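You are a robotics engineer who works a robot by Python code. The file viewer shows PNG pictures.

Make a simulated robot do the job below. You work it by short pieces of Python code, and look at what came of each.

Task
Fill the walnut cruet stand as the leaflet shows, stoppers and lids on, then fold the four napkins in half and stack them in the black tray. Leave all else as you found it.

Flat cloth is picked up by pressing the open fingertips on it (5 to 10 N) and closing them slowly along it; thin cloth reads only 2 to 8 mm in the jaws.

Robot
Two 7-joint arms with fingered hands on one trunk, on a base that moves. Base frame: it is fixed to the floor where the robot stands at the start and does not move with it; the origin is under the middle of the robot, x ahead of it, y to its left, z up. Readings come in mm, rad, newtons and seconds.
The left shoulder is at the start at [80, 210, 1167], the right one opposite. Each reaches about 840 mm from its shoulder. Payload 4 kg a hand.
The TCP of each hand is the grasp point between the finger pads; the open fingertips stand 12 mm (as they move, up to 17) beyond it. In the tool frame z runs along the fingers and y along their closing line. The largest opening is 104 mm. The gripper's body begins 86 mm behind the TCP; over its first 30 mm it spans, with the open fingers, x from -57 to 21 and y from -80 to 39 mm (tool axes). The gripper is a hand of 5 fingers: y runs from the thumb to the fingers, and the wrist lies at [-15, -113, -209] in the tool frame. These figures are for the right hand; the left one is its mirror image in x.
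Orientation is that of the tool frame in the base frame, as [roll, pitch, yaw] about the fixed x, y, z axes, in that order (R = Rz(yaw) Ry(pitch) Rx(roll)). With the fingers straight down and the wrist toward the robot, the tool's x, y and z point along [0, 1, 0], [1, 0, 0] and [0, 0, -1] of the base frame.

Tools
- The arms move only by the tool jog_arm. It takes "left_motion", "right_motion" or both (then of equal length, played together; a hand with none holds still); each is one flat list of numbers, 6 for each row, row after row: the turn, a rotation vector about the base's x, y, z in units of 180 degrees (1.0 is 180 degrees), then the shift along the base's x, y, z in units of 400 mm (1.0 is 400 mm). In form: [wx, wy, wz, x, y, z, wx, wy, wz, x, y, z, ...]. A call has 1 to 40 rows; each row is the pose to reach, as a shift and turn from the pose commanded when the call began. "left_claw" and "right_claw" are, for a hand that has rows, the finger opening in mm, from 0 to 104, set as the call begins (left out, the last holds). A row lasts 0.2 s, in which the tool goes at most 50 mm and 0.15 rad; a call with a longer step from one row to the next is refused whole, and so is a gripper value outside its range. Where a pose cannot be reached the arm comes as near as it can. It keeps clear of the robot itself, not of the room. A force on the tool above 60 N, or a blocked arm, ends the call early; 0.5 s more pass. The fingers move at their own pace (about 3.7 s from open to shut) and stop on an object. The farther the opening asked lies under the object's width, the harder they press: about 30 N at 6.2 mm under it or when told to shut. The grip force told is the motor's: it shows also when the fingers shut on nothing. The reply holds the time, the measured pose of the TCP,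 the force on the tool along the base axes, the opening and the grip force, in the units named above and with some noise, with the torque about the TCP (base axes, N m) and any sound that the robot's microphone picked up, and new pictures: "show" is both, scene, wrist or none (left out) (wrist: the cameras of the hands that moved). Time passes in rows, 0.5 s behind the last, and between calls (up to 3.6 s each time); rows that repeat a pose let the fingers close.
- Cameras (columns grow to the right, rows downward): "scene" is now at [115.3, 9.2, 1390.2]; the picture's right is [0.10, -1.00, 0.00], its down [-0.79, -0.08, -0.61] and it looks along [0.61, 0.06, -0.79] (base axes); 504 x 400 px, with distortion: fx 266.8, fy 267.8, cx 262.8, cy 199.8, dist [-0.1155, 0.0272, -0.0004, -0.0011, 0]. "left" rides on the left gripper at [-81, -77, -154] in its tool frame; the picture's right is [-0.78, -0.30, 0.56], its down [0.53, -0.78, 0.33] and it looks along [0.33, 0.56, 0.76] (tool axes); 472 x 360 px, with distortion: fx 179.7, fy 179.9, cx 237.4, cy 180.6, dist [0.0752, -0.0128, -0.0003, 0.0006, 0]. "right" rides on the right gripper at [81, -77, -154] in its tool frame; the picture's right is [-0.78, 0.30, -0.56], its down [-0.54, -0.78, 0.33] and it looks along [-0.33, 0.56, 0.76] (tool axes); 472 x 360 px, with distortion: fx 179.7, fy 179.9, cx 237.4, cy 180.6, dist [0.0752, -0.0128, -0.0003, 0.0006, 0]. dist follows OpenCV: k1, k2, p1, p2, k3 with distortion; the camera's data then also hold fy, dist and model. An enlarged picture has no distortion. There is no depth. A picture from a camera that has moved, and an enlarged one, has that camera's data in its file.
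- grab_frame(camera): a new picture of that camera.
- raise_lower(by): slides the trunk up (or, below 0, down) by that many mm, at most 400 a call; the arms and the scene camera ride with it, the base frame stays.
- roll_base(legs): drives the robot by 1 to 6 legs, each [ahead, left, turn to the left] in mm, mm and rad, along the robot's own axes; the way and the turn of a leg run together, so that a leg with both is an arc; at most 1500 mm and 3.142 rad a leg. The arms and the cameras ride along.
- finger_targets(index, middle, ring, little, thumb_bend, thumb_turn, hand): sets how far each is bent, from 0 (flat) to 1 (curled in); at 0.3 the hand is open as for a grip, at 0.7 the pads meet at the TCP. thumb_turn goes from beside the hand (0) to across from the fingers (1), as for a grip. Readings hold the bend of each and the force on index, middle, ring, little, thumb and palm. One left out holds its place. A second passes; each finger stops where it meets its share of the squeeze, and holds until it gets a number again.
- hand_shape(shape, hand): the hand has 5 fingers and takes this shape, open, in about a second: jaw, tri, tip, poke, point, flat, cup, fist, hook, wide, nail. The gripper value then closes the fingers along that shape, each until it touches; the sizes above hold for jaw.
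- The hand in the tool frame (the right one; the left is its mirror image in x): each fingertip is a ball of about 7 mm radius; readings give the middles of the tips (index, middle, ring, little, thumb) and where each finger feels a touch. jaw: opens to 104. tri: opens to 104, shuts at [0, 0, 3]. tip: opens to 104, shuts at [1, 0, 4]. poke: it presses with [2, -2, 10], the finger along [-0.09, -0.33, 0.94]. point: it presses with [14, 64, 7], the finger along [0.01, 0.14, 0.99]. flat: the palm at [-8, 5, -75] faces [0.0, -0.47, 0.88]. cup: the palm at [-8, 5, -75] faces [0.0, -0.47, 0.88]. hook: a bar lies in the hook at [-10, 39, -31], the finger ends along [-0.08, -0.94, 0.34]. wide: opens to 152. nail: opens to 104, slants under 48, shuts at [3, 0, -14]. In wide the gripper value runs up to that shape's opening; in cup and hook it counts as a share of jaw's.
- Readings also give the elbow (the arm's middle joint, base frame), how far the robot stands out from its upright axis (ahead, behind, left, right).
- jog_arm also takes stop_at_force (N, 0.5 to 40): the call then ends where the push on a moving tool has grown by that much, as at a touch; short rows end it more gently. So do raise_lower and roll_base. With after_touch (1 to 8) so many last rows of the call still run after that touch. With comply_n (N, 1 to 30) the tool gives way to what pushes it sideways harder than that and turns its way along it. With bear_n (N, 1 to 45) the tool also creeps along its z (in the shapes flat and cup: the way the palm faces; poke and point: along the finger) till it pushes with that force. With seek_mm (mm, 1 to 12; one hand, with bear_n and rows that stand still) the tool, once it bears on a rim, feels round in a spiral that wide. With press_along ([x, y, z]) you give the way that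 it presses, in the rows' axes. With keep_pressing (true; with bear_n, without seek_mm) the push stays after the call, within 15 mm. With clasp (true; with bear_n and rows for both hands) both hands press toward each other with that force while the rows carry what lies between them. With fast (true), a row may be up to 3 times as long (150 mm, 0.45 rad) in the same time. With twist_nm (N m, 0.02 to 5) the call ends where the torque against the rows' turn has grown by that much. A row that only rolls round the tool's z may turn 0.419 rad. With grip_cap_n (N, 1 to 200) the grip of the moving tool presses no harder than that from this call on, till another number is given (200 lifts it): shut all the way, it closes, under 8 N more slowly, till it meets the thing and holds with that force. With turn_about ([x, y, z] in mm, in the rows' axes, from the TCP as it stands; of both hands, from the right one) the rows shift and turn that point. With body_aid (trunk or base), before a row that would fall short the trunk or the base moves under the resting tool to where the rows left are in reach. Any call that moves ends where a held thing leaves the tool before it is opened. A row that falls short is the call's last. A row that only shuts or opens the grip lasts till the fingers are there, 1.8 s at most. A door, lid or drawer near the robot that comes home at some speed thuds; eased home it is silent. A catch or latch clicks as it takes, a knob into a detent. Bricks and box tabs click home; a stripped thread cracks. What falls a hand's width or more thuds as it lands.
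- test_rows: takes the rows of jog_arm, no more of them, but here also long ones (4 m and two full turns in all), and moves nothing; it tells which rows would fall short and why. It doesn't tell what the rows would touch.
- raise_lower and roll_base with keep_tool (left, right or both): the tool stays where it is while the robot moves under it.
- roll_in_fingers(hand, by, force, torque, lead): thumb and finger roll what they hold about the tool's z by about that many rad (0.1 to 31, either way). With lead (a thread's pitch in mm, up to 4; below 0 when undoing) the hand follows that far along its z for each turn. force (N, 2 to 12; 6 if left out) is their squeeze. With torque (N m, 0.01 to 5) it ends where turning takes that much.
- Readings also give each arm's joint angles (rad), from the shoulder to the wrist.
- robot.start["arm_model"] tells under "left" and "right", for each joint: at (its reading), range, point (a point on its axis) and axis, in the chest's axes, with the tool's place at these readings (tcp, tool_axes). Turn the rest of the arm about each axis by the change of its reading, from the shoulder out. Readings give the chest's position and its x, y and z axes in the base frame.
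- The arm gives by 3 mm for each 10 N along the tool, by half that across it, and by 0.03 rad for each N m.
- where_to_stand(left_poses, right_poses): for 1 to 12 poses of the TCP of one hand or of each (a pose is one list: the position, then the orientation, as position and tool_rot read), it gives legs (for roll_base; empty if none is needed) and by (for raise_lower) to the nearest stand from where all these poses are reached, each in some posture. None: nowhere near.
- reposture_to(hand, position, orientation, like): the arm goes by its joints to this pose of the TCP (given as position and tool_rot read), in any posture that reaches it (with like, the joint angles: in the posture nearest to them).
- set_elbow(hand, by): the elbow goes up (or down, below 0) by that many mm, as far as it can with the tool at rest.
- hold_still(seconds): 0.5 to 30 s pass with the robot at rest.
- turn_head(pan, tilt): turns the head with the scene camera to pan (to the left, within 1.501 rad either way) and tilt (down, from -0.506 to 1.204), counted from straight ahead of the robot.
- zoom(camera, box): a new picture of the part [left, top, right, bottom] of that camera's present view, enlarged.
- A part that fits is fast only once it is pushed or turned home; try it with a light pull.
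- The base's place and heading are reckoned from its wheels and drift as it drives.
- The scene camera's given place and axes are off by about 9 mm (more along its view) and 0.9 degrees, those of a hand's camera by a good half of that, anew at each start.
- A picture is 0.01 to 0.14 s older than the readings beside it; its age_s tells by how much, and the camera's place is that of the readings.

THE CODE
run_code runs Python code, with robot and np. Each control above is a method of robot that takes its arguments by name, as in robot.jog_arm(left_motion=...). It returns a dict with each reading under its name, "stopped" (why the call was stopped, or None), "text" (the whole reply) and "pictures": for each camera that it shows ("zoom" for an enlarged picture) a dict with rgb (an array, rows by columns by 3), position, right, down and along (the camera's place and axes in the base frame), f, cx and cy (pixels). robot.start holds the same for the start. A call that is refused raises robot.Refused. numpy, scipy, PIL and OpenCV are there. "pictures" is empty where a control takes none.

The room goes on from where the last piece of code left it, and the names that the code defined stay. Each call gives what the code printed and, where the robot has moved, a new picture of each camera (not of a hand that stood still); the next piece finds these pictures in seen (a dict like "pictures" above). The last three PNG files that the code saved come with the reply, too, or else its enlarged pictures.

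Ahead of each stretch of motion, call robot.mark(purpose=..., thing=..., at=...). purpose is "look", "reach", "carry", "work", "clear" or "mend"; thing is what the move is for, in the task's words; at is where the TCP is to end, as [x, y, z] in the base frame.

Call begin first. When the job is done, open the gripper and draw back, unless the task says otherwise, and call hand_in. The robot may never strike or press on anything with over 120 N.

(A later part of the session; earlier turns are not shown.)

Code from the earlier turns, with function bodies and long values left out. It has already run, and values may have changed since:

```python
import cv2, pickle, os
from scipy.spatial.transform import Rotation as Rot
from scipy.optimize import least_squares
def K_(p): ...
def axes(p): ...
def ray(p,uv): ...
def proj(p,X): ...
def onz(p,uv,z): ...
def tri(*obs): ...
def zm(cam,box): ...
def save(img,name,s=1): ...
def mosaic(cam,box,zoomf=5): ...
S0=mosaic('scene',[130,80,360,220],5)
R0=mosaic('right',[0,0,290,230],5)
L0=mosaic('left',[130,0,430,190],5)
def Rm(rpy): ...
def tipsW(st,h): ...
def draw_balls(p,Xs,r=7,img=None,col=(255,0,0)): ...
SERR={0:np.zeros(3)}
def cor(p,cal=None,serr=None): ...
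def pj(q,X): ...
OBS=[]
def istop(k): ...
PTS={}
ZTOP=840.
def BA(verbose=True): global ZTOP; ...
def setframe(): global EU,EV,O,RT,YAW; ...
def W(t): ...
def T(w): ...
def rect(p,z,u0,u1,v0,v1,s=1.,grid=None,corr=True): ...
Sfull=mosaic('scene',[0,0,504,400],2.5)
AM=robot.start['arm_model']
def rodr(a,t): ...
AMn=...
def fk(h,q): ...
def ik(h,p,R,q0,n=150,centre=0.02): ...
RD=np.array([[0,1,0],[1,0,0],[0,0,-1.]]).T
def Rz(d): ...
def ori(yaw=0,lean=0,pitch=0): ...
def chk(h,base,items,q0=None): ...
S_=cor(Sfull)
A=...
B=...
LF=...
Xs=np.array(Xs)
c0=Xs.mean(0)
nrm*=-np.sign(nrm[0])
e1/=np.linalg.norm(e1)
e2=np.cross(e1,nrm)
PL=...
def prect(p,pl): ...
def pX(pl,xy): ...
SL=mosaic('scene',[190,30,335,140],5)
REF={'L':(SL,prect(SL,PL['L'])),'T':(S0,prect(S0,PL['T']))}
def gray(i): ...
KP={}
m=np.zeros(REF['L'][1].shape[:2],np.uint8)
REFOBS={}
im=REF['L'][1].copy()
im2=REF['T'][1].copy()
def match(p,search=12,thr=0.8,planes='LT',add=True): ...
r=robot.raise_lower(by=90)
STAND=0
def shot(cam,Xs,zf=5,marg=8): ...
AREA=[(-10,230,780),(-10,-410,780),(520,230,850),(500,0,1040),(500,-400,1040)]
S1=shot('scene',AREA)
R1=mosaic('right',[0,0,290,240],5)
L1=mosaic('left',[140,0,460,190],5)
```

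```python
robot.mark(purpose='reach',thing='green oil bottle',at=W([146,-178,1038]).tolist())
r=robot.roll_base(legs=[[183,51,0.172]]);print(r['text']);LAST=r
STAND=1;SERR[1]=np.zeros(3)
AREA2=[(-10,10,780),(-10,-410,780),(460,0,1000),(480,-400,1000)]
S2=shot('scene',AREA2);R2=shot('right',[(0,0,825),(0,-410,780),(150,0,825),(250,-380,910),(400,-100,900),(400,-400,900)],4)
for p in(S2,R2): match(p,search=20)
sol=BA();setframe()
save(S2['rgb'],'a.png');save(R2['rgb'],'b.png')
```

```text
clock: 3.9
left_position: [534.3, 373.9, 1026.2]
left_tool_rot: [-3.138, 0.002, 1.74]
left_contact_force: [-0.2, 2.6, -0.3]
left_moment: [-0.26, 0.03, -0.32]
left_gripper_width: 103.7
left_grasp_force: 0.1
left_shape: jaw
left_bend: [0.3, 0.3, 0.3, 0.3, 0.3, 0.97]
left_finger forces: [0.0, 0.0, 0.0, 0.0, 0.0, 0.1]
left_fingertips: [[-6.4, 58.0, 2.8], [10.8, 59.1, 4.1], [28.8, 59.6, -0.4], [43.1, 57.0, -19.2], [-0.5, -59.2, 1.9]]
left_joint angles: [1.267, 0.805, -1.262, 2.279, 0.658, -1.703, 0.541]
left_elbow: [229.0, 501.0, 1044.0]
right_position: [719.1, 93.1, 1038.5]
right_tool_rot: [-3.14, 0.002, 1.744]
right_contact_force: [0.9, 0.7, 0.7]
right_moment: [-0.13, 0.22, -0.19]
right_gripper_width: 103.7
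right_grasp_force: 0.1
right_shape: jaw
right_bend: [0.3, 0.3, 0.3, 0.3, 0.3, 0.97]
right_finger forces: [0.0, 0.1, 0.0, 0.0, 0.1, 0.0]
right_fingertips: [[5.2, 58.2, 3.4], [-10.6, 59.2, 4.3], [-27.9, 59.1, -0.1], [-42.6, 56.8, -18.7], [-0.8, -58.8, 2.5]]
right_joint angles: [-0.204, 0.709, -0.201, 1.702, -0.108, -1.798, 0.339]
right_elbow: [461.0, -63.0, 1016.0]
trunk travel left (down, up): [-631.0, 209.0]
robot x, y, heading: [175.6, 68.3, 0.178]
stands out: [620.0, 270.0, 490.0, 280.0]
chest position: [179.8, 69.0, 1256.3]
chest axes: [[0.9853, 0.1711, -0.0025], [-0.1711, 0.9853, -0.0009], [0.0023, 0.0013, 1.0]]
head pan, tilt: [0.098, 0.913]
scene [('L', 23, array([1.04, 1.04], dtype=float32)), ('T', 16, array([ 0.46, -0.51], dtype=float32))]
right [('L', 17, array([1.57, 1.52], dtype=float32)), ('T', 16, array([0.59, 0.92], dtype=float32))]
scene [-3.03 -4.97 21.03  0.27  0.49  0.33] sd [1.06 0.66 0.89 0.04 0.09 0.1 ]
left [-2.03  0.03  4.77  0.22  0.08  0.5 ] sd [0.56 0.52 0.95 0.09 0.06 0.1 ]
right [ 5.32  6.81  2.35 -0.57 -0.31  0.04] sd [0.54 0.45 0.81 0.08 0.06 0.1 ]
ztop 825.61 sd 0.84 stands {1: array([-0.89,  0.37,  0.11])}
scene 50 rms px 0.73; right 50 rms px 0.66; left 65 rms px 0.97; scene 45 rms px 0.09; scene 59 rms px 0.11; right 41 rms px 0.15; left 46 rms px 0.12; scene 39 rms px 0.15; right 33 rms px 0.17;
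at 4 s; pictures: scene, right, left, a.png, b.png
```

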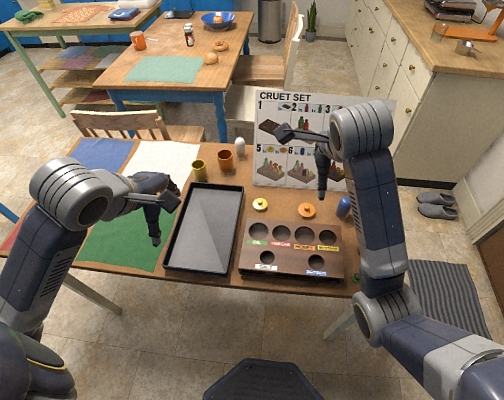

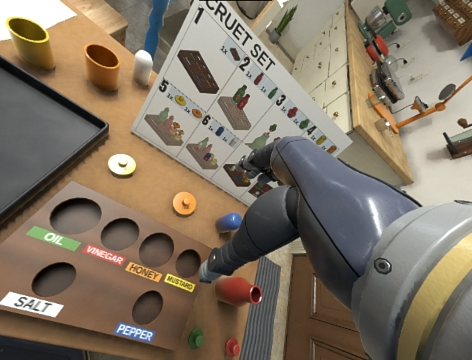

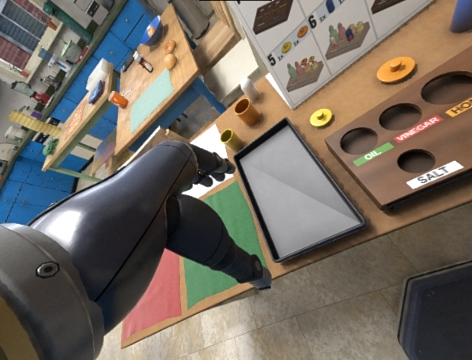

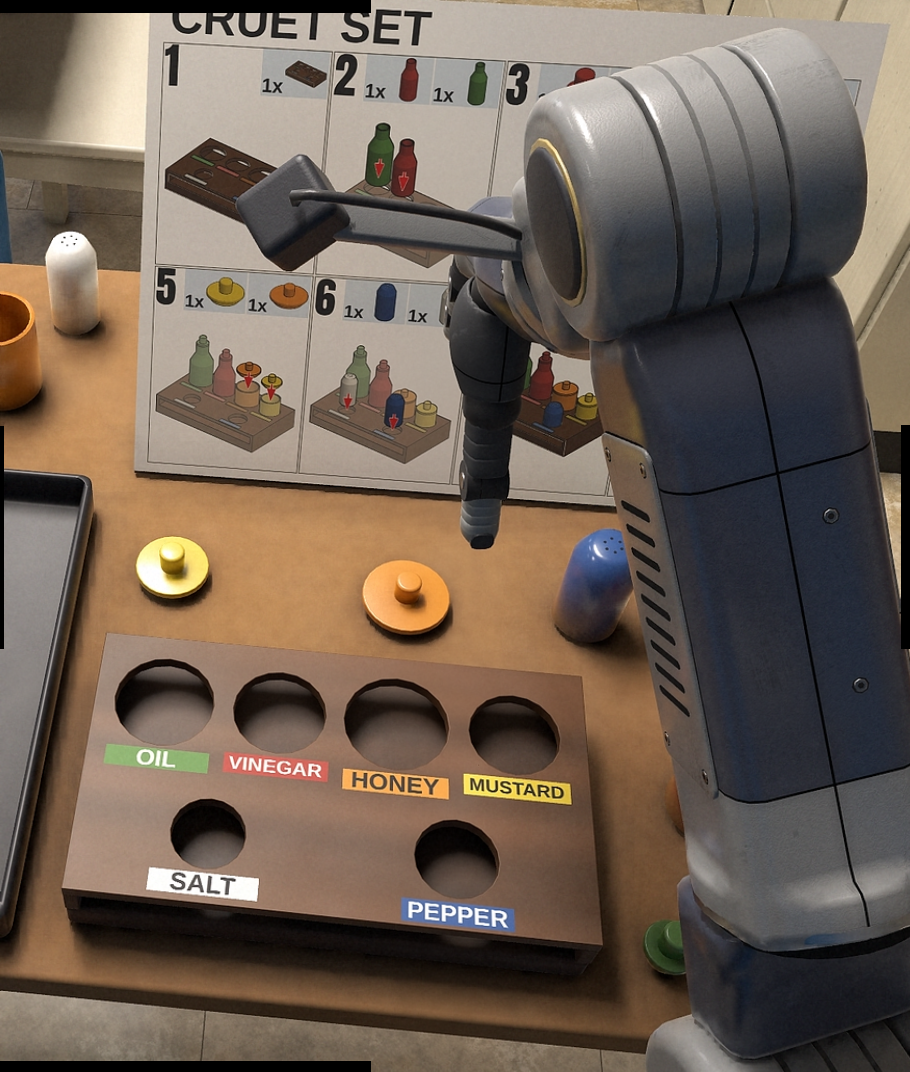

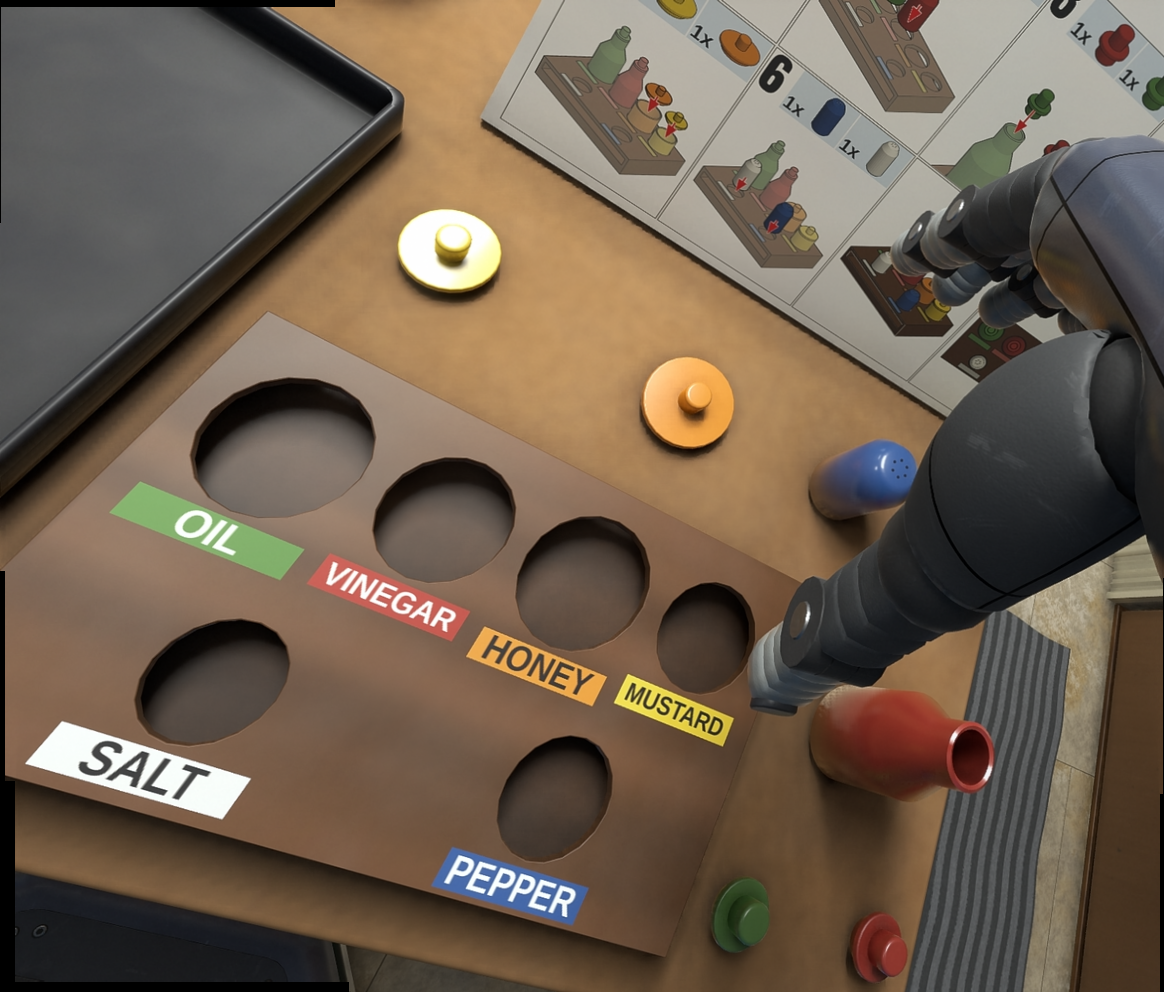

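```python
from scipy.ndimage import map_coordinates
ZT=781.
def prof(kind,P):
    "list of (r,z above own base), and extra fully visible circles"
    if kind=='bottle': return [(P['r'],1),(P['r'],P['h1']),(P['rn'],P['h2']),(P['rn'],P['h']-.5)],[(P['ri'],P['h'])]
    if kind=='jar': return [(P['r'],1),(P['r'],P['h']-.5)],[(P['ri'],P['h'])]
    if kind=='shaker': return [(P['r'],1),(P['r'],P['h1']),((P['r']*.65+P['rn']*.35+1),(P['h1']+P['h'])/2),(P['rn'],P['h'])],[]
    if kind=='plug': return [(P['rp'],.5),(P['rp'],P['h1']),(P['r'],P['h1']+.4),(P['r'],P['h2']-.4),(P['rn'],P['h2']),(P['rn'],P['h']-1.2),(P['rn']-1.2,P['h'])],[]
def frame_of(P):
    return np.array([P['u'],P['v'],P['z']]),Rot.from_rotvec(np.radians([P.get('tu',0),P.get('tv',0),0])).as_matrix()
def samples(kind,P,q,sel=None):
    pr,ex=prof(kind,P);c,R=frame_of(P);cam=(T(q['position'])-c)@R;pts=[];tan=[];tag=[]
    th=np.linspace(0,2*np.pi,36,endpoint=False)
    for i,(r,z) in enumerate(pr+ex):
        pts.append(np.c_[r*np.cos(th),r*np.sin(th),np.full(36,z)]);tan.append(np.c_[-np.sin(th),np.cos(th),0*th]);tag+=[(-1 if i>=len(pr) else i)]*36
    d=np.hypot(cam[0],cam[1]);a0=np.arctan2(cam[1],cam[0])
    for i,((r0,z0),(r1,z1)) in enumerate(zip(pr[:-1],pr[1:])):
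        if z1-z0<2.0 and sel is None or (sel is not None and i not in sel): continue
        k=(r1-r0)/(z1-z0);cs=np.clip((r0+k*(cam[2]-z0))/d,-1,1)
        for sg in(1,-1):
            a=a0+sg*np.arccos(cs);e=np.array([np.cos(a),np.sin(a)]);t=np.linspace(.1,.9,12);r=r0+(r1-r0)*t
            pts.append(np.c_[r*e[0],r*e[1],z0+(z1-z0)*t]);tan.append(np.tile(np.r_[k*e,1]/np.hypot(k,1),(12,1)));tag+=[100+i]*12
    pts=np.vstack(pts);tan=np.vstack(tan)
    uv=pj(q,W(c+pts@R.T));uv2=pj(q,W(c+(pts+.1*tan)@R.T));t=uv2-uv;t/=np.linalg.norm(t,axis=1)[:,None]+1e-9
    return uv,np.c_[-t[:,1],t[:,0]],np.array(tag)
def visible(kind,P,q):
    uv,n,tag=samples(kind,P,q);pr,ex=prof(kind,P);keep=np.ones(len(uv),bool)
    hulls=[cv2.convexHull(uv[36*i:36*(i+2)].astype(np.float32)) for i in range(len(pr)-1)]
    for j,(p,g) in enumerate(zip(uv,tag)):
        if g==-1: continue
        lo=0
        if kind=='plug': lo=(g-100 if g>=100 else g);lo=0 if lo<2 else (2 if lo<4 else 4)
        keep[j]=max(cv2.pointPolygonTest(h,(float(p[0]),float(p[1])),True) for h in hulls[lo:])<.35
        if kind=='plug' and g==4: keep[j]=False
    H_,W_=q['rgb'].shape[:2];keep&=(uv[:,0]>8)&(uv[:,1]>8)&(uv[:,0]<W_-8)&(uv[:,1]<H_-8)
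    return keep,sorted({g-100 for g in tag if g>=100})
def fit(kind,P,views,free,its=(8,5,3,2),pri=None,mask=None):
    P=dict(P);qs=[cor(p) for p in views];P0=dict(P)
    for p in views:
        if 'sm' not in p: p['sm']=cv2.GaussianBlur(np.sqrt(p['rgb'].astype(np.float32))*16,(0,0),.9)
    for sr in its:
        data=[]
        for p,q in zip(views,qs):
            keep,sel=visible(kind,P,q);uv,n,tag=samples(kind,P,q,sel)
            if mask is not None: keep&=mask(p,uv,tag)
            uv,n=uv[keep],n[keep]
            if len(uv)==0: continue
            s=np.arange(-sr-.5,sr+.51,.25);xy=uv[:,None]+s[None,:,None]*n[:,None]
            col=np.stack([map_coordinates(p['sm'][...,c],[xy[...,1],xy[...,0]],order=1) for c in range(3)],-1)
            dc=col[:,4:]-col[:,:-4];g=np.linalg.norm(dc-.5*dc.mean(-1,keepdims=True),axis=-1);s=s[2:-2];j=g.argmax(1);gm=g.max(1)
            w=np.clip(gm/8,0,1)*((j>0)&(j<len(s)-1))
            data.append((q,keep,sel,uv+s[j][:,None]*n,n,w))
        def res(x):
            Q=dict(P);Q.update(zip(free,x));r=[]
            for q,keep,sel,e,n,w in data: r.append(((samples(kind,Q,q,sel)[0][keep]-e)*n).sum(1)*w)
            r.append([(Q[k]-P0[k])/(pri or {}).get(k,10) for k in free])
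            return np.concatenate(r)
        sol=least_squares(res,[P[k] for k in free],loss='cauchy',f_scale=max(.6,sr/4));P.update(zip(free,[float(a) for a in sol.x]))
    print(kind,{k:round(v,1) for k,v in P.items()},'med px',round(float(np.median(np.abs(sol.fun[sol.fun!=0]))),2))
    return P
def over(kind,P,p,size=260):
    q=cor(p);keep,sel=visible(kind,P,q);uv,n,tag=samples(kind,P,q,sel)
    c=(uv.min(0)+uv.max(0))/2;s=size/((uv.max(0)-uv.min(0)).max()*1.3);M=np.array([[s,0,size/2-s*c[0]],[0,s,size/2-s*c[1]]])
    im=cv2.warpAffine(p['rgb'],M,(size,size),flags=cv2.INTER_CUBIC)
    for x in uv[keep]*s+M[:,2]: cv2.circle(im,(int(x[0]*16),int(x[1]*16)),14,(0,255,255),-1,cv2.LINE_AA,4)
    return im
PT={'gb':('bottle',dict(u=250,v=-366,z=ZT,r=24,h1=82,h2=104,h=124,rn=13,ri=10)),
'rb':('bottle',dict(u=105,v=-352,z=ZT,r=22,h1=72,h2=92,h=110,rn=13,ri=10)),
'gst':('plug',dict(u=15.5,v=-311,z=ZT,rp=9.5,h1=11,h2=15,h=30,r=14,rn=7)),
'rst':('plug',dict(u=20,v=-394,z=ZT,rp=9.5,h1=11,h2=15,h=30,r=14,rn=7))}
X,e=tri((cor(R0),(1183,648)),(cor(R1),(1056,748)),(cor(R2),(969,757)));print(T(X),e);PT['rb'][1].update(u=T(X)[0],v=T(X)[1],h=X[2]-ZT)
X,e=tri((cor(R0),(1276,415)),(cor(R1),(1154,533)),(cor(S0),(984,165)));print(T(X),e);PT['gb'][1].update(u=T(X)[0],v=T(X)[1],h=X[2]-ZT)
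VW={'gb':[S0,R0,R1,L1],'rb':[S1,R0,R1,L1,R2],'gst':[S0,R0,L0,R1,L1],'rst':[S0,R0,R1,L1,R2]}
rows=[]
for k in VW:
    kind,P=PT[k];P=fit(kind,P,VW[k],[a for a in P]);PT[k]=(kind,P)
    ims=[over(kind,P,p) for p in VW[k]];ims+=[ims[0]*0]*(5-len(ims));rows.append(np.hstack(ims))
save(np.vstack(rows),'a.png')
```

```text
[ 104.72 -345.18  893.51] [0.3, 0.5, 0.2]
[ 251.37 -366.34  904.41] [0.3, 0.5, 0.2]
bottle {'u': 252.5, 'v': -366.6, 'z': 777.6, 'r': 25.7, 'h1': 81.8, 'h2': 104.0, 'h': 126.5, 'rn': 14.0, 'ri': 10.7} med px 0.29
bottle {'u': 104.9, 'v': -345.2, 'z': 781.6, 'r': 23.8, 'h1': 68.0, 'h2': 90.0, 'h': 112.6, 'rn': 14.0, 'ri': 10.8} med px 0.26
plug {'u': 16.3, 'v': -312.2, 'z': 780.4, 'rp': 9.5, 'h1': 10.5, 'h2': 14.9, 'h': 30.5, 'r': 13.8, 'rn': 7.5} med px 0.29
plug {'u': 20.0, 'v': -394.6, 'z': 780.6, 'rp': 9.8, 'h1': 13.6, 'h2': 14.3, 'h': 29.5, 'r': 13.8, 'rn': 7.7} med px 0.3
at 4 s; pictures: a.png
```

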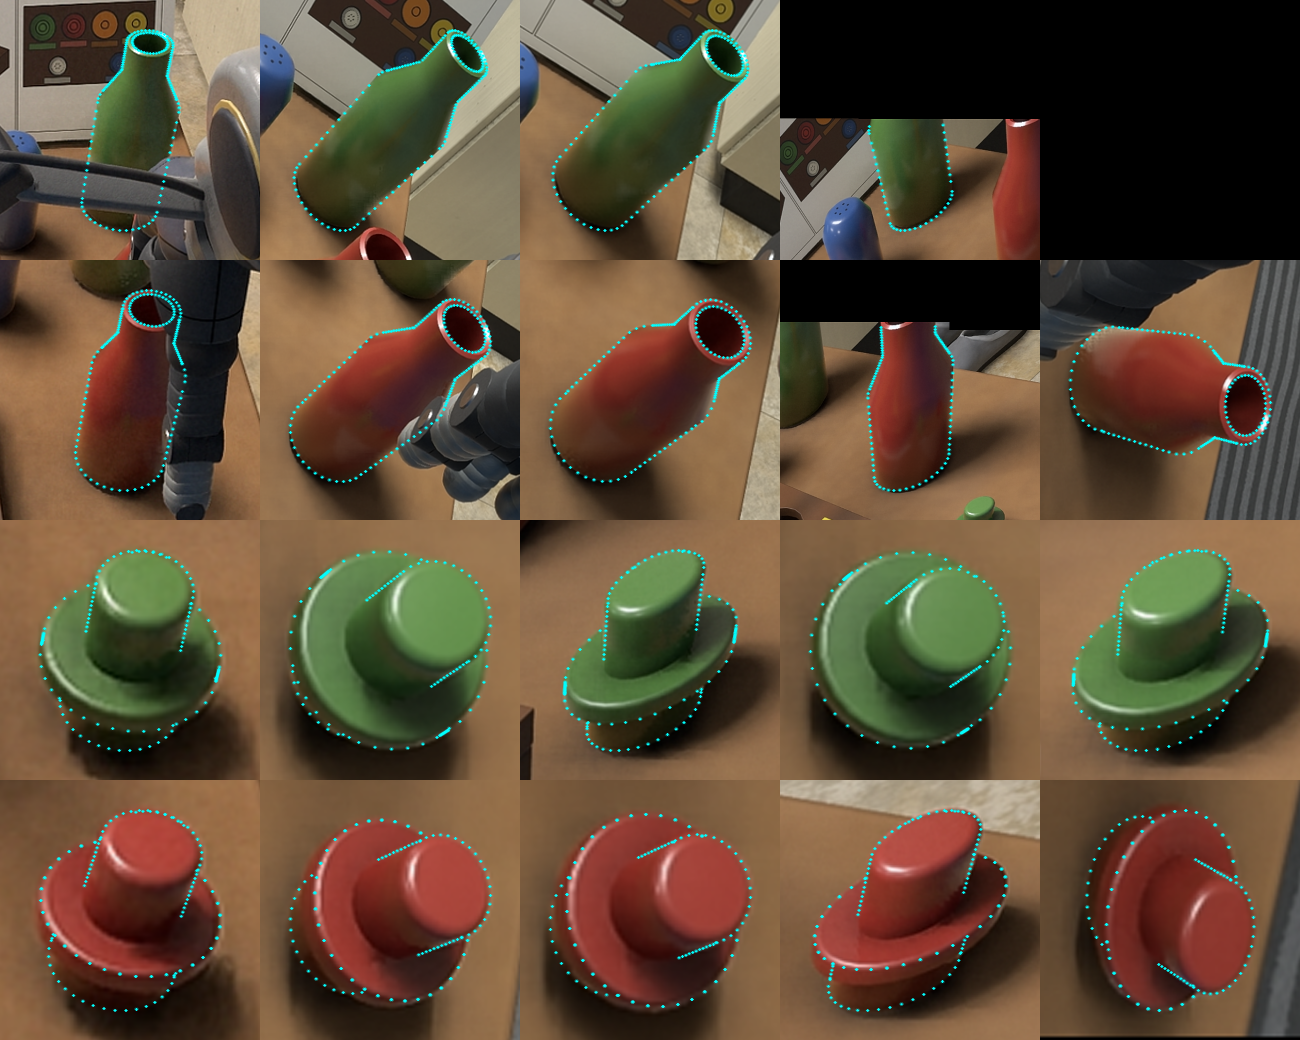

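```python
ZT=780.6
L2=shot('left',[(0,0,825),(0,-200,825),(300,-200,780),(480,60,850),(340,230,840),(400,-100,900),(0,220,780)],5);match(L2);sol=BA(False);setframe()
PT.update({'oj':('jar',dict(u=395,v=112,z=ZT,r=26.5,h=58,ri=23.5)),'yj':('jar',dict(u=342,v=193,z=ZT,r=22.5,h=54,ri=19.5)),
'olid':('plug',dict(u=225,v=-175,z=ZT,rp=22.5,h1=7,h2=11,h=25,r=26.5,rn=7.5)),'ylid':('plug',dict(u=232.5,v=-29,z=ZT,rp=18.5,h1=7,h2=11,h=24,r=22.5,rn=7.5)),
'pep':('shaker',dict(u=234,v=-287.5,z=ZT,r=19.5,h1=55,h=69,rn=10)),'salt':('shaker',dict(u=470,v=73,z=ZT,r=17.7,h1=55,h=67,rn=9))})
VW={'oj':[S0,S1,L0,L1,L2],'yj':[S0,S1,L2],'olid':[S0,R0,L1,R2,L2],'ylid':[S0,R0,L1,R2,L2],'pep':[S1,R0,R1,L1,R2],'salt':[S0,S2,L0,L1,L2]}
rows=[]
for k in VW:
    kind,P=PT[k];P=fit(kind,P,VW[k],[a for a in P if a!='z'],pri={'rp':1,'h1':2});PT[k]=(kind,P)
    ims=[over(kind,P,p,220) for p in VW[k]];ims+=[ims[0]*0]*(5-len(ims));rows.append(np.hstack(ims))
save(np.vstack(rows),'a.png')
def fitcirc(c,r,views,z=None,its=(5,3,2)):
    x=np.r_[c,r];th=np.linspace(0,2*np.pi,80,endpoint=False);qs=[cor(p) for p in views];z=ZTOP if z is None else z
    def pts(x,q,dr=0): return pj(q,W(np.c_[x[0]+(x[2]+dr)*np.cos(th),x[1]+(x[2]+dr)*np.sin(th),np.full(80,z)]))
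    for p in views:
        if 'sm' not in p: p['sm']=cv2.GaussianBlur(np.sqrt(p['rgb'].astype(np.float32))*16,(0,0),.9)
    for sr in its:
        D=[]
        for p,q in zip(views,qs):
            uv=pts(x,q);t=np.roll(uv,1,0)-np.roll(uv,-1,0);t/=np.linalg.norm(t,axis=1)[:,None];n=np.c_[-t[:,1],t[:,0]]
            s=np.arange(-sr-.5,sr+.51,.25);xy=uv[:,None]+s[None,:,None]*n[:,None]
            col=np.stack([map_coordinates(p['sm'][...,c],[xy[...,1],xy[...,0]],order=1) for c in range(3)],-1)
            g=np.linalg.norm(col[:,4:]-col[:,:-4],axis=-1);s=s[2:-2];D.append((q,uv+s[g.argmax(1)][:,None]*n,n,np.clip(g.max(1)/10,0,1)))
        x=least_squares(lambda x:np.concatenate([((pts(x,q)-e)*n).sum(1)*w for q,e,n,w in D]),x,loss='cauchy',f_scale=1.).x
    return x
HOLE={'gb':(114.5,-38.3,27.5),'rb':(114.5,-102.4,25.5),'oj':(114.3,-166.5,28.5),'yj':(114.2,-230.7,24.5),'salt':(38.5,-70.2,19.7),'pep':(38.3,-198.6,21.5)}
for k,h in HOLE.items(): HOLE[k]=fitcirc(h[:2],h[2],[S2,R2,R1,L1]);print(k,HOLE[k])
```

```text
left [('L', 10, array([ 0.41, -0.58], dtype=float32)), ('T', 8, array([0.81, 0.49], dtype=float32))]
jar {'u': 387.1, 'v': 109.8, 'z': 780.6, 'r': 26.2, 'h': 63.7, 'ri': 23.7} med px 0.36
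jar {'u': 336.5, 'v': 190.1, 'z': 780.6, 'r': 21.7, 'h': 59.1, 'ri': 19.7} med px 0.38
plug {'u': 226.9, 'v': -174.7, 'z': 780.6, 'rp': 23.0, 'h1': 9.0, 'h2': 9.8, 'h': 26.5, 'r': 26.7, 'rn': 7.3} med px 0.27
plug {'u': 234.0, 'v': -28.1, 'z': 780.6, 'rp': 16.1, 'h1': 9.1, 'h2': 9.9, 'h': 25.1, 'r': 22.6, 'rn': 7.5} med px 0.26
shaker {'u': 228.5, 'v': -285.3, 'z': 780.6, 'r': 19.6, 'h1': 59.3, 'h': 81.9, 'rn': 2.2} med px 0.43
shaker {'u': 460.0, 'v': 70.0, 'z': 780.6, 'r': 17.8, 'h1': 59.0, 'h': 73.4, 'rn': 9.7} med px 0.43
gb [114.5  -38.23  27.56]
rb [ 114.44 -102.16   25.52]
oj [ 114.33 -166.06   28.44]
yj [ 114.28 -230.01   24.39]
salt [ 38.47 -70.12  19.54]
pep [  38.27 -197.98   21.44]
at 4 s; pictures: a.png
```

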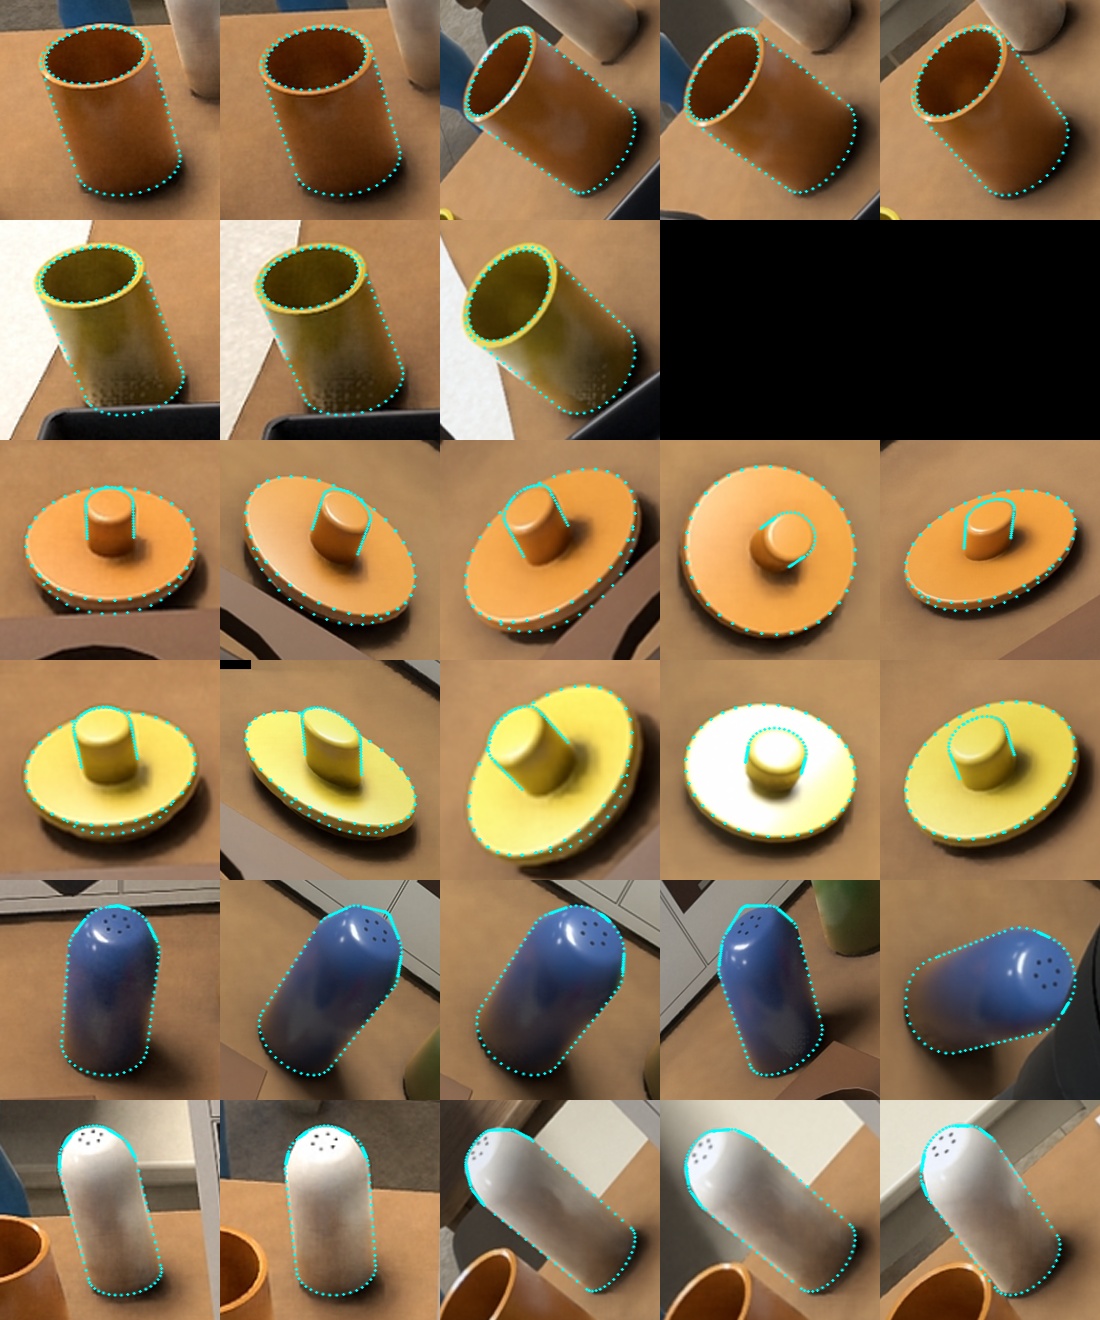

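```python
PT['pep'][1].update(h=73.5,rn=10.5)
def told2T(p,R=None):
    s=SERR[STAND];Rs=Rz(s[2]);w=Rs@(np.array(p,float)-[650,100,0])+[650+s[0],100+s[1],0]
    return T(w) if R is None else (T(w),RT.T@Rs@R)
def T2told(t,R=None):
    s=SERR[STAND];Rs=Rz(s[2]);p=Rs.T@(W(t)-[650+s[0],100+s[1],0])+[650,100,0]
    return p if R is None else (p,Rs.T@RT@R)
def meas(h,r=None):
    r=LAST if r is None else r
    return told2T(r[h+'_position'],Rm(r[h+'_tool_rot']))
CMD={}
def sync(h=None):
    for k in([h] if h else['left','right']): CMD[k]=(np.array(LAST[k+'_position'],float),Rm(LAST[k+'_tool_rot']))
sync()
def cmdT(h): return told2T(*CMD[h])
def dense(h,wps,rad):
    "waypoints (pos,R or None) in the table frame -> dense rounded path from the commanded pose"
    p0,R0_=cmdT(h);Ps=[p0];Rs=[R0_]
    for w in wps:
        p,R=(w if isinstance(w,tuple) and len(w)==2 else (w,None));Ps.append(np.array(p,float));Rs.append(Rs[-1] if R is None else R)
    n=len(Ps);L=[max(np.linalg.norm(Ps[i+1]-Ps[i]),1e-6) for i in range(n-1)]
    def at(s):
        i=min(int(s),n-2);f=s-i;rv=Rot.from_matrix(Rs[i+1]@Rs[i].T).as_rotvec()
        return Ps[i]+f*(Ps[i+1]-Ps[i]),Rot.from_rotvec(rv*f).as_matrix()@Rs[i]
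    cut=[None]+[min(rad,.48*L[i-1],.48*L[i]) for i in range(1,n-1)]+[None];out=[]
    for i in range(n-1):
        a=i+(cut[i]/L[i] if cut[i] else 0);b=i+1-(cut[i+1]/L[i] if cut[i+1] else 0)
        out+=[at(s) for s in np.linspace(a,b,30)]
        if cut[i+1]:
            c=i+1+cut[i+1]/L[i+1];A_,B_,C_=at(b)[0],Ps[i+1],at(c)[0]
            for t in np.linspace(0,1,22)[1:-1]: out.append(((1-t)**2*A_+2*t*(1-t)*B_+t*t*C_,at((1-t)**2*b+2*t*(1-t)*(i+1)+t*t*c)[1]))
    return out
def cost(path,step,astep):
    return np.array([max(np.linalg.norm(b[0]-a[0])/step,np.linalg.norm(Rot.from_matrix(b[1]@a[1].T).as_rotvec())/astep) for a,b in zip(path[:-1],path[1:])])
def pick_rows(path,c,n=None):
    s=np.r_[0,np.cumsum(c)];tot=s[-1]
    if n is None: n=int(np.ceil(tot+(1.6 if tot>1.5 else .01)))
    w=np.ones(n)
    if n>=4: w[0]=.55;w[-1]=.3;w[-2]=.75
    out=[]
    for x in np.cumsum(w)/w.sum()*tot:
        i=min(max(np.searchsorted(s,x)-1,0),len(c)-1);f=np.clip((x-s[i])/max(c[i],1e-9),0,1);a,b=path[i],path[i+1]
        out.append((a[0]+f*(b[0]-a[0]),Rot.from_rotvec(Rot.from_matrix(b[1]@a[1].T).as_rotvec()*f).as_matrix()@a[1]))
    out[-1]=path[-1];return out
def to_rows(h,poses):
    p0,R0_=CMD[h];rows=[]
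    for t,R in poses:
        p,Rb=T2told(t,R);rows+=list(Rot.from_matrix(Rb@R0_.T).as_rotvec()/np.pi)+list((p-p0)/400)
    return [float(x) for x in rows]
def report(hs=('right',)):
    r=LAST
    for h in hs:
        t,R=meas(h);ct,cR=cmdT(h)
        print(h,'t',r['clock'],'at',t,'off cmd',t-ct,np.degrees(Rot.from_matrix(R@cR.T).as_rotvec()),'F',r[h+'_contact_force'],'M',r[h+'_moment'],'open',r[h+'_gripper_width'],'grip',r[h+'_grasp_force'],r[h+'_finger forces'],'\n   q',r[h+'_joint angles'],'elbow',told2T(r[h+'_elbow']).round(),'stopped',r['stopped'])
    for l in r['text'].split('\n'):
        k=l.split(':')[0]
        if k not in r and l.strip(): print('  >',l)
    for k in r:
        if k not in robot.start: print('  >>',k,r[k])
def play(poses,claw=None,quiet=False,**kw):
    "poses: {hand:[(t,R),...]}"
    global LAST
    a={}
    for h,ps in poses.items():
        a[h+'_motion']=to_rows(h,ps)
        c=claw.get(h) if isinstance(claw,dict) else claw
        if c is not None: a[h+'_claw']=c
    LAST=robot.jog_arm(**a,**kw)
    for h,ps in poses.items():
        CMD[h]=T2told(*ps[-1])
    if not quiet: report(tuple(poses))
    if LAST['stopped'] or 'bear_n' in kw or 'comply_n' in kw:
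        for h in poses: sync(h)
    return LAST
def plan(h,wps,step=42,astep=.13,rad=40,n=None):
    path=dense(h,wps,rad);return pick_rows(path,cost(path,step,astep),n)
def go(h,wps,claw=None,step=42,astep=.13,rad=40,hold=0,**kw):
    ps=plan(h,wps,step,astep,rad);return play({h:ps+[ps[-1]]*hold},claw,**kw)
def test(h,wps,**kw):
    r=robot.test_rows(**{h+'_motion':to_rows(h,plan(h,wps,**kw))});print(r['text'])
def mark(purpose,thing,t): robot.mark(purpose=purpose,thing=thing,at=[float(round(x,1)) for x in T2told(t)])
def pos(k,z): return np.array([PT[k][1]['u'],PT[k][1]['v'],z])
test('right',[(pos('gb',945),ori())])
mark('reach','green oil bottle',pos('gb',896))
LAST=robot.hand_shape(shape='tri',hand='right');print(LAST['right_fingertips'])
r=go('right',[(pos('gb',1000)+[-10,20,0],ori()),pos('gb',945)],claw=62);print(r['right_fingertips'])
```

```text
every row is in reach
right fingertips at the last pose, as now bent (base frame): [[912.0, -65.0, 943.0], [916.0, -81.0, 942.0], [919.0, -98.0, 946.0], [920.0, -113.0, 965.0], [798.0, -90.0, 944.0]]
[[8.7, 57.7, 2.8], [-9.3, 58.9, 3.7], [-25.4, -7.9, -51.1], [-36.7, -9.4, -56.4], [-0.2, -60.1, 1.6]]
right t 7.5 at [ 251.45 -367.18  945.3 ] off cmd [-1.05 -0.6   0.3 ] [ 0.    0.02 -0.17] F [-0.3, 1.7, 1.8] M [-0.2, 0.05, -0.17] open 60.9 grip 0.0 [0.0, 0.1, 0.1, 0.0, 0.1, 0.1] 
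   q [0.166, 0.728, -0.031, 1.248, 0.103, -1.332, -0.12] elbow [-131. -348. 1019.] stopped None
  >> right joints allow a turn about the tool's z of [1.92, -1.396]
[[8.7, 38.1, 3.5], [-9.5, 38.1, 4.5], [-24.4, -7.6, -55.1], [-36.4, -8.1, -61.7], [-0.2, -38.9, 3.5]]
at 7 s; pictures: scene, right
```

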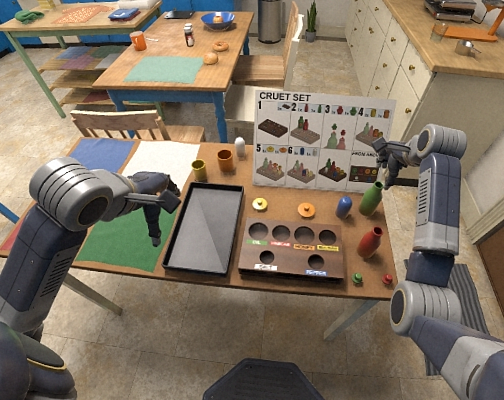

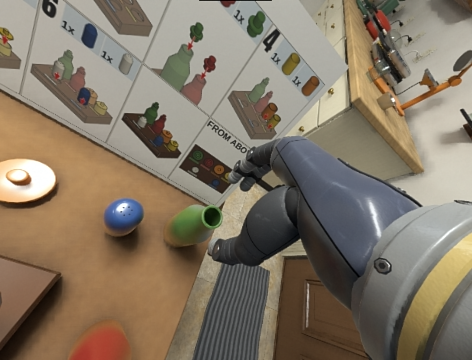

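```python
S3=shot('scene',AREA2+[(250,-420,1000)]);R3=shot('right',[(150,-200,825),(100,-350,890),(250,-420,910),(190,-380,950),(320,-100,790),(450,-200,1000),(450,-400,1000)],4)
for p in(S3,R3): match(p)
sol=BA();setframe()
for k,vw in(('gb',[S3,R3,R1,L1]),('rb',[S3,R1,R2,L1])):
    kind,P=PT[k];P=dict(P);P['h']+=P['z']-ZT;P['h1']+=P['z']-ZT;P['h2']+=P['z']-ZT;P['z']=ZT
    PT[k]=(kind,fit(kind,P,vw,['u','v','h','r','rn','ri','h1','h2'],its=(5,3,2)))
fit('bottle',PT['gb'][1],[R3],['u','v'],its=(5,3,2))
tp=tipsW(LAST,'right')
def Wtips(h): 
    t,R=meas(h);return W(t+np.array(LAST[h+'_fingertips'])@R.T)
save(draw_balls(cor(R3),Wtips('right')),'a.png');save(draw_balls(cor(S3),Wtips('right')),'b.png')
```

```text
scene [('L', 45, array([0.35, 1.83], dtype=float32)), ('T', 16, array([-0.24, -0.22], dtype=float32))]
right [('L', 20, array([-3.29,  2.1 ], dtype=float32))]
scene [-3.74 -4.85 20.83  0.27  0.42  0.22] sd [0.66 0.57 0.87 0.03 0.04 0.03]
left [-2.16  0.27  5.3   0.13  0.09  0.37] sd [0.48 0.47 0.84 0.04 0.03 0.04]
right [ 5.13  6.94  2.64 -0.52 -0.36 -0.07] sd [0.51 0.44 0.81 0.02 0.03 0.04]
ztop 825.02 sd 0.79 stands {1: array([-0.48,  0.08,  0.1 ])}
scene 50 rms px 0.73; right 50 rms px 0.67; left 65 rms px 0.99; scene 45 rms px 0.13; scene 59 rms px 0.12; right 41 rms px 0.18; left 46 rms px 0.19; scene 39 rms px 0.18; right 33 rms px 0.22; left 18 rms px 0.27; scene 61 rms px 0.17; right 20 rms px 0.16; 
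bottle {'u': 252.4, 'v': -366.7, 'z': 780.6, 'r': 25.8, 'h1': 78.7, 'h2': 100.8, 'h': 123.4, 'rn': 14.0, 'ri': 10.9} med px 0.26
bottle {'u': 105.0, 'v': -345.4, 'z': 780.6, 'r': 23.8, 'h1': 68.5, 'h2': 90.6, 'h': 113.3, 'rn': 14.0, 'ri': 10.8} med px 0.26
bottle {'u': 252.4, 'v': -366.7, 'z': 780.6, 'r': 25.8, 'h1': 78.7, 'h2': 100.8, 'h': 123.4, 'rn': 14.0, 'ri': 10.9} med px 0.23
at 7 s; pictures: a.png, b.png
```

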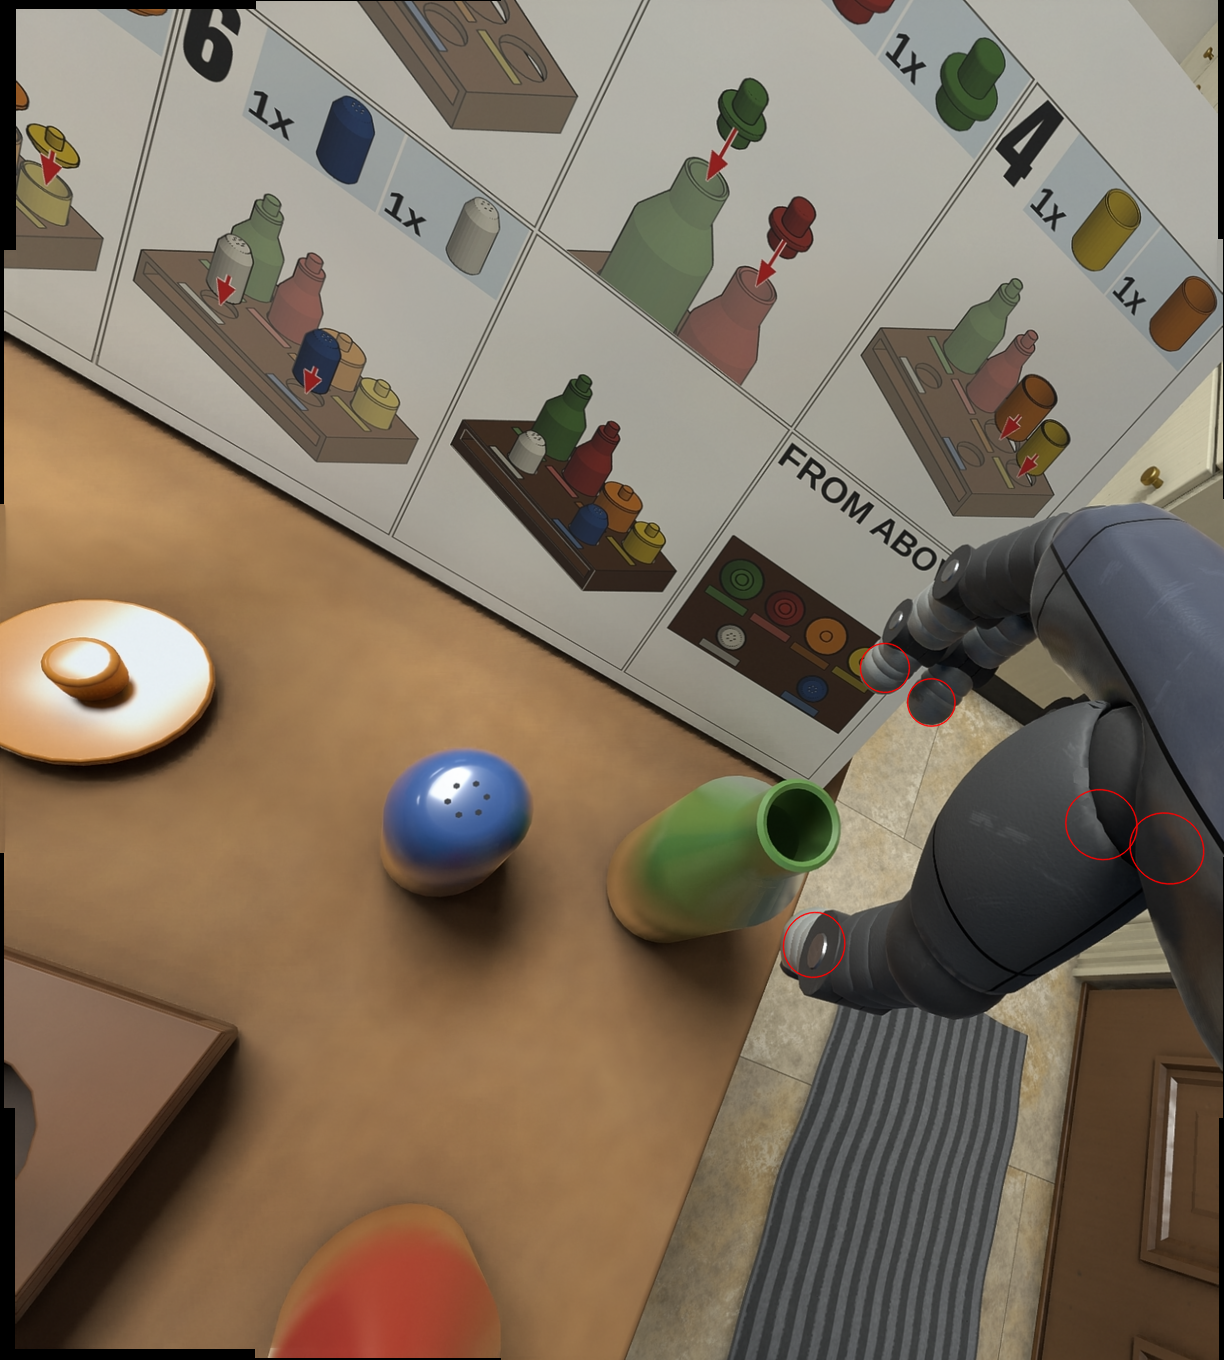

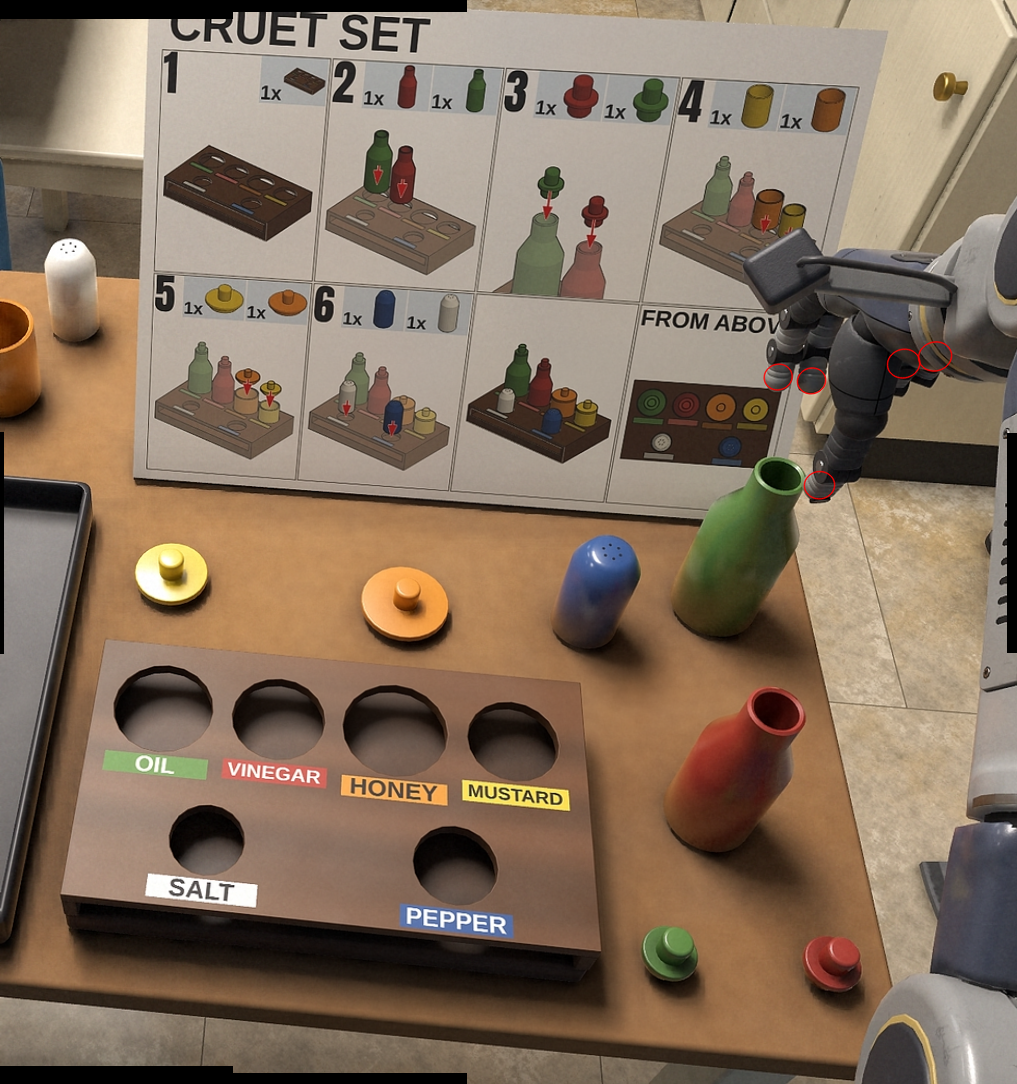

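```python
sync('right')
go('right',[(pos('gb',896.5)+[-1,0,0],ori())],step=25)
def grip(h,claw,cap,n=2,**kw): 
    r=play({h:[cmdT(h)]*n},claw,grip_cap_n=cap,**kw);print(r[h+'_fingertips']);return r
grip('right',18,15)
```

```text
right t 8.6 at [ 251.52 -366.3   896.9 ] off cmd [0.15 0.39 0.4 ] [ 0.    0.02 -0.05] F [-0.2, 0.9, 2.4] M [-0.09, 0.13, -0.2] open 60.9 grip 0.1 [0.0, 0.0, 0.0, 0.0, 0.0, 0.0] 
   q [0.164, 0.661, -0.031, 1.182, 0.103, -1.201, -0.133] elbow [-146. -346. 1007.] stopped None
  >> right joints allow a turn about the tool's z of [1.745, -1.396]
right t 10.3 at [ 251.42 -366.28  896.6 ] off cmd [0.05 0.4  0.1 ] [ 0.    0.02 -0.05] F [-0.4, 1.2, 2.2] M [-0.06, 0.13, -0.2] open 21.9 grip 14.8 [6.6, 6.4, 0.1, 0.0, 12.5, 0.1] 
   q [0.164, 0.66, -0.031, 1.183, 0.103, -1.199, -0.131] elbow [-146. -346. 1007.] stopped None
  >> left_mean force [-0.17, 2.15, -1.91]
  >> right_mean force [-0.27, 1.01, 2.31]
  >> right_touch [[5.6, 13.1, 4.2], [-7.0, 12.1, 2.5], None, None, [0.5, -12.9, 2.4]]
  >> right joints allow a turn about the tool's z of [1.745, -1.396]
[[7.9, 16.6, 3.9], [-9.7, 15.3, 3.0], [-25.2, -7.2, -60.7], [-35.7, -7.3, -67.1], [-0.1, -19.5, 2.5]]
at 10 s; pictures: scene, right
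```

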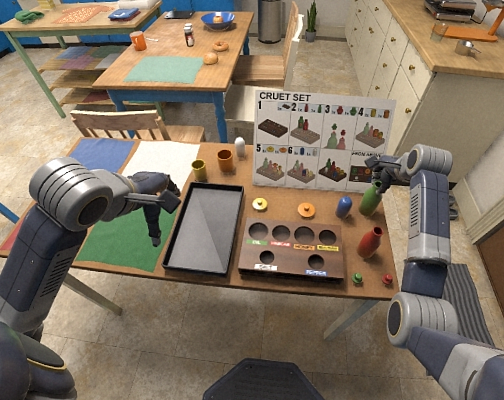

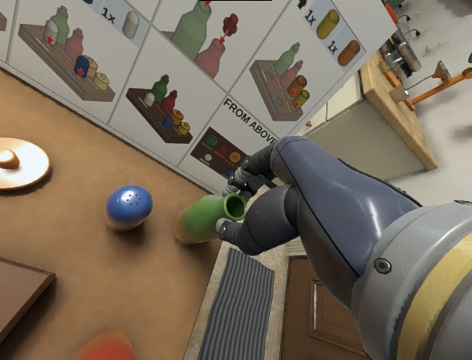

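```python
def inhand(k,P,h='right'):
    "part's base point and axis in the tool frame"
    t,R=meas(h);c,Rp=frame_of(P);return R.T@(c-t),R.T@Rp[:,2]
def predict(k,ih,h='right'):
    t,R=meas(h);P=dict(PT[k][1]);c=t+R@ih[0];a=R@ih[1];P.update(u=c[0],v=c[1],z=c[2],tu=-np.degrees(a[1]),tv=np.degrees(a[0]));return P
def handmask(h,rad=11):
    "leaves out outline points that lie behind the fingers"
    t,R=meas(h);tips=np.array(LAST[h+'_fingertips']);sx=1 if h=='right' else -1;B=[]
    for i in(0,1,4):
        base=np.array([tips[i][0],38 if i<4 else -40,-75.])
        for f in np.linspace(0,1,10): B.append((tips[i]*(1-f)+base*f,rad+(9*f if i==4 else 2*f)))
    def m(p,uv,tag):
        q=cor(p);ok=np.ones(len(uv),bool)
        for c,r in B:
            X=W(t+R@c);d=(X-q['position'])@q['along'];ok&=np.linalg.norm(uv-pj(q,X)[0],axis=1)>r*q['f']/d
        return ok
    return m
def box_of(P,m=12):
    r=P['r']+m;return [(P['u']+a*r,P['v']+b*r,z) for a in(-1,1) for b in(-1,1) for z in(P['z']-m,P['z']+P['h']+m)]
def look(k,P,cams=('scene','right','left'),h='right',free=('u','v','z','tu','tv'),m=25,its=(9,6,3,2),name='a.png',useMask=True):
    V=[shot(c,box_of(P,m),6 if c!=h else 5,2) for c in cams]
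    P=fit(PT[k][0],P,V,list(free),its=its,mask=handmask(h) if useMask else None)
    save(np.hstack([over(PT[k][0],P,p,440) for p in V]),name);return P,V
IH=inhand('gb',PT['gb'][1]);print(IH)
mark('carry','green oil bottle',[113.5,-38.2,905])
go('right',[pos('gb',1002)+[-1,0,0],[113.5,-38.2,1002],[113.5,-38.2,952]],hold=1)
P,V=look('gb',predict('gb',IH),cams=('scene','right'));print(inhand('gb',P))
```

```text
(array([ -0.4 ,   0.99, 116.  ]), array([ 0., -0., -1.]))
right t 14.1 at [113.67 -38.11 952.3 ] off cmd [0.17 0.09 0.3 ] [ 0.    0.02 -0.05] F [0.5, 1.2, -1.1] M [-0.12, 0.14, -0.13] open 21.8 grip 15.6 [6.5, 7.3, 0.0, 0.0, 12.8, 0.0] 
   q [-0.499, 0.625, -0.297, 1.473, -0.271, -1.597, 0.716] elbow [-169. -246. 1002.] stopped None
  >> right_touch [[5.6, 12.8, 4.2], [-6.2, 13.2, 2.1], None, None, [-0.6, -12.6, 1.8]]
  >> right joints allow a turn about the tool's z of [1.745, -2.793]
bottle {'u': 113.5, 'v': -39.3, 'z': 837.2, 'r': 25.8, 'h1': 78.7, 'h2': 100.8, 'h': 123.4, 'rn': 14.0, 'ri': 10.9, 'tu': -0.3, 'tv': 0.4} med px 0.25
(array([ -1.24,  -0.08, 115.07]), array([ 0.01,  0.01, -1.  ]))
at 14 s; pictures: scene, right, a.png
```

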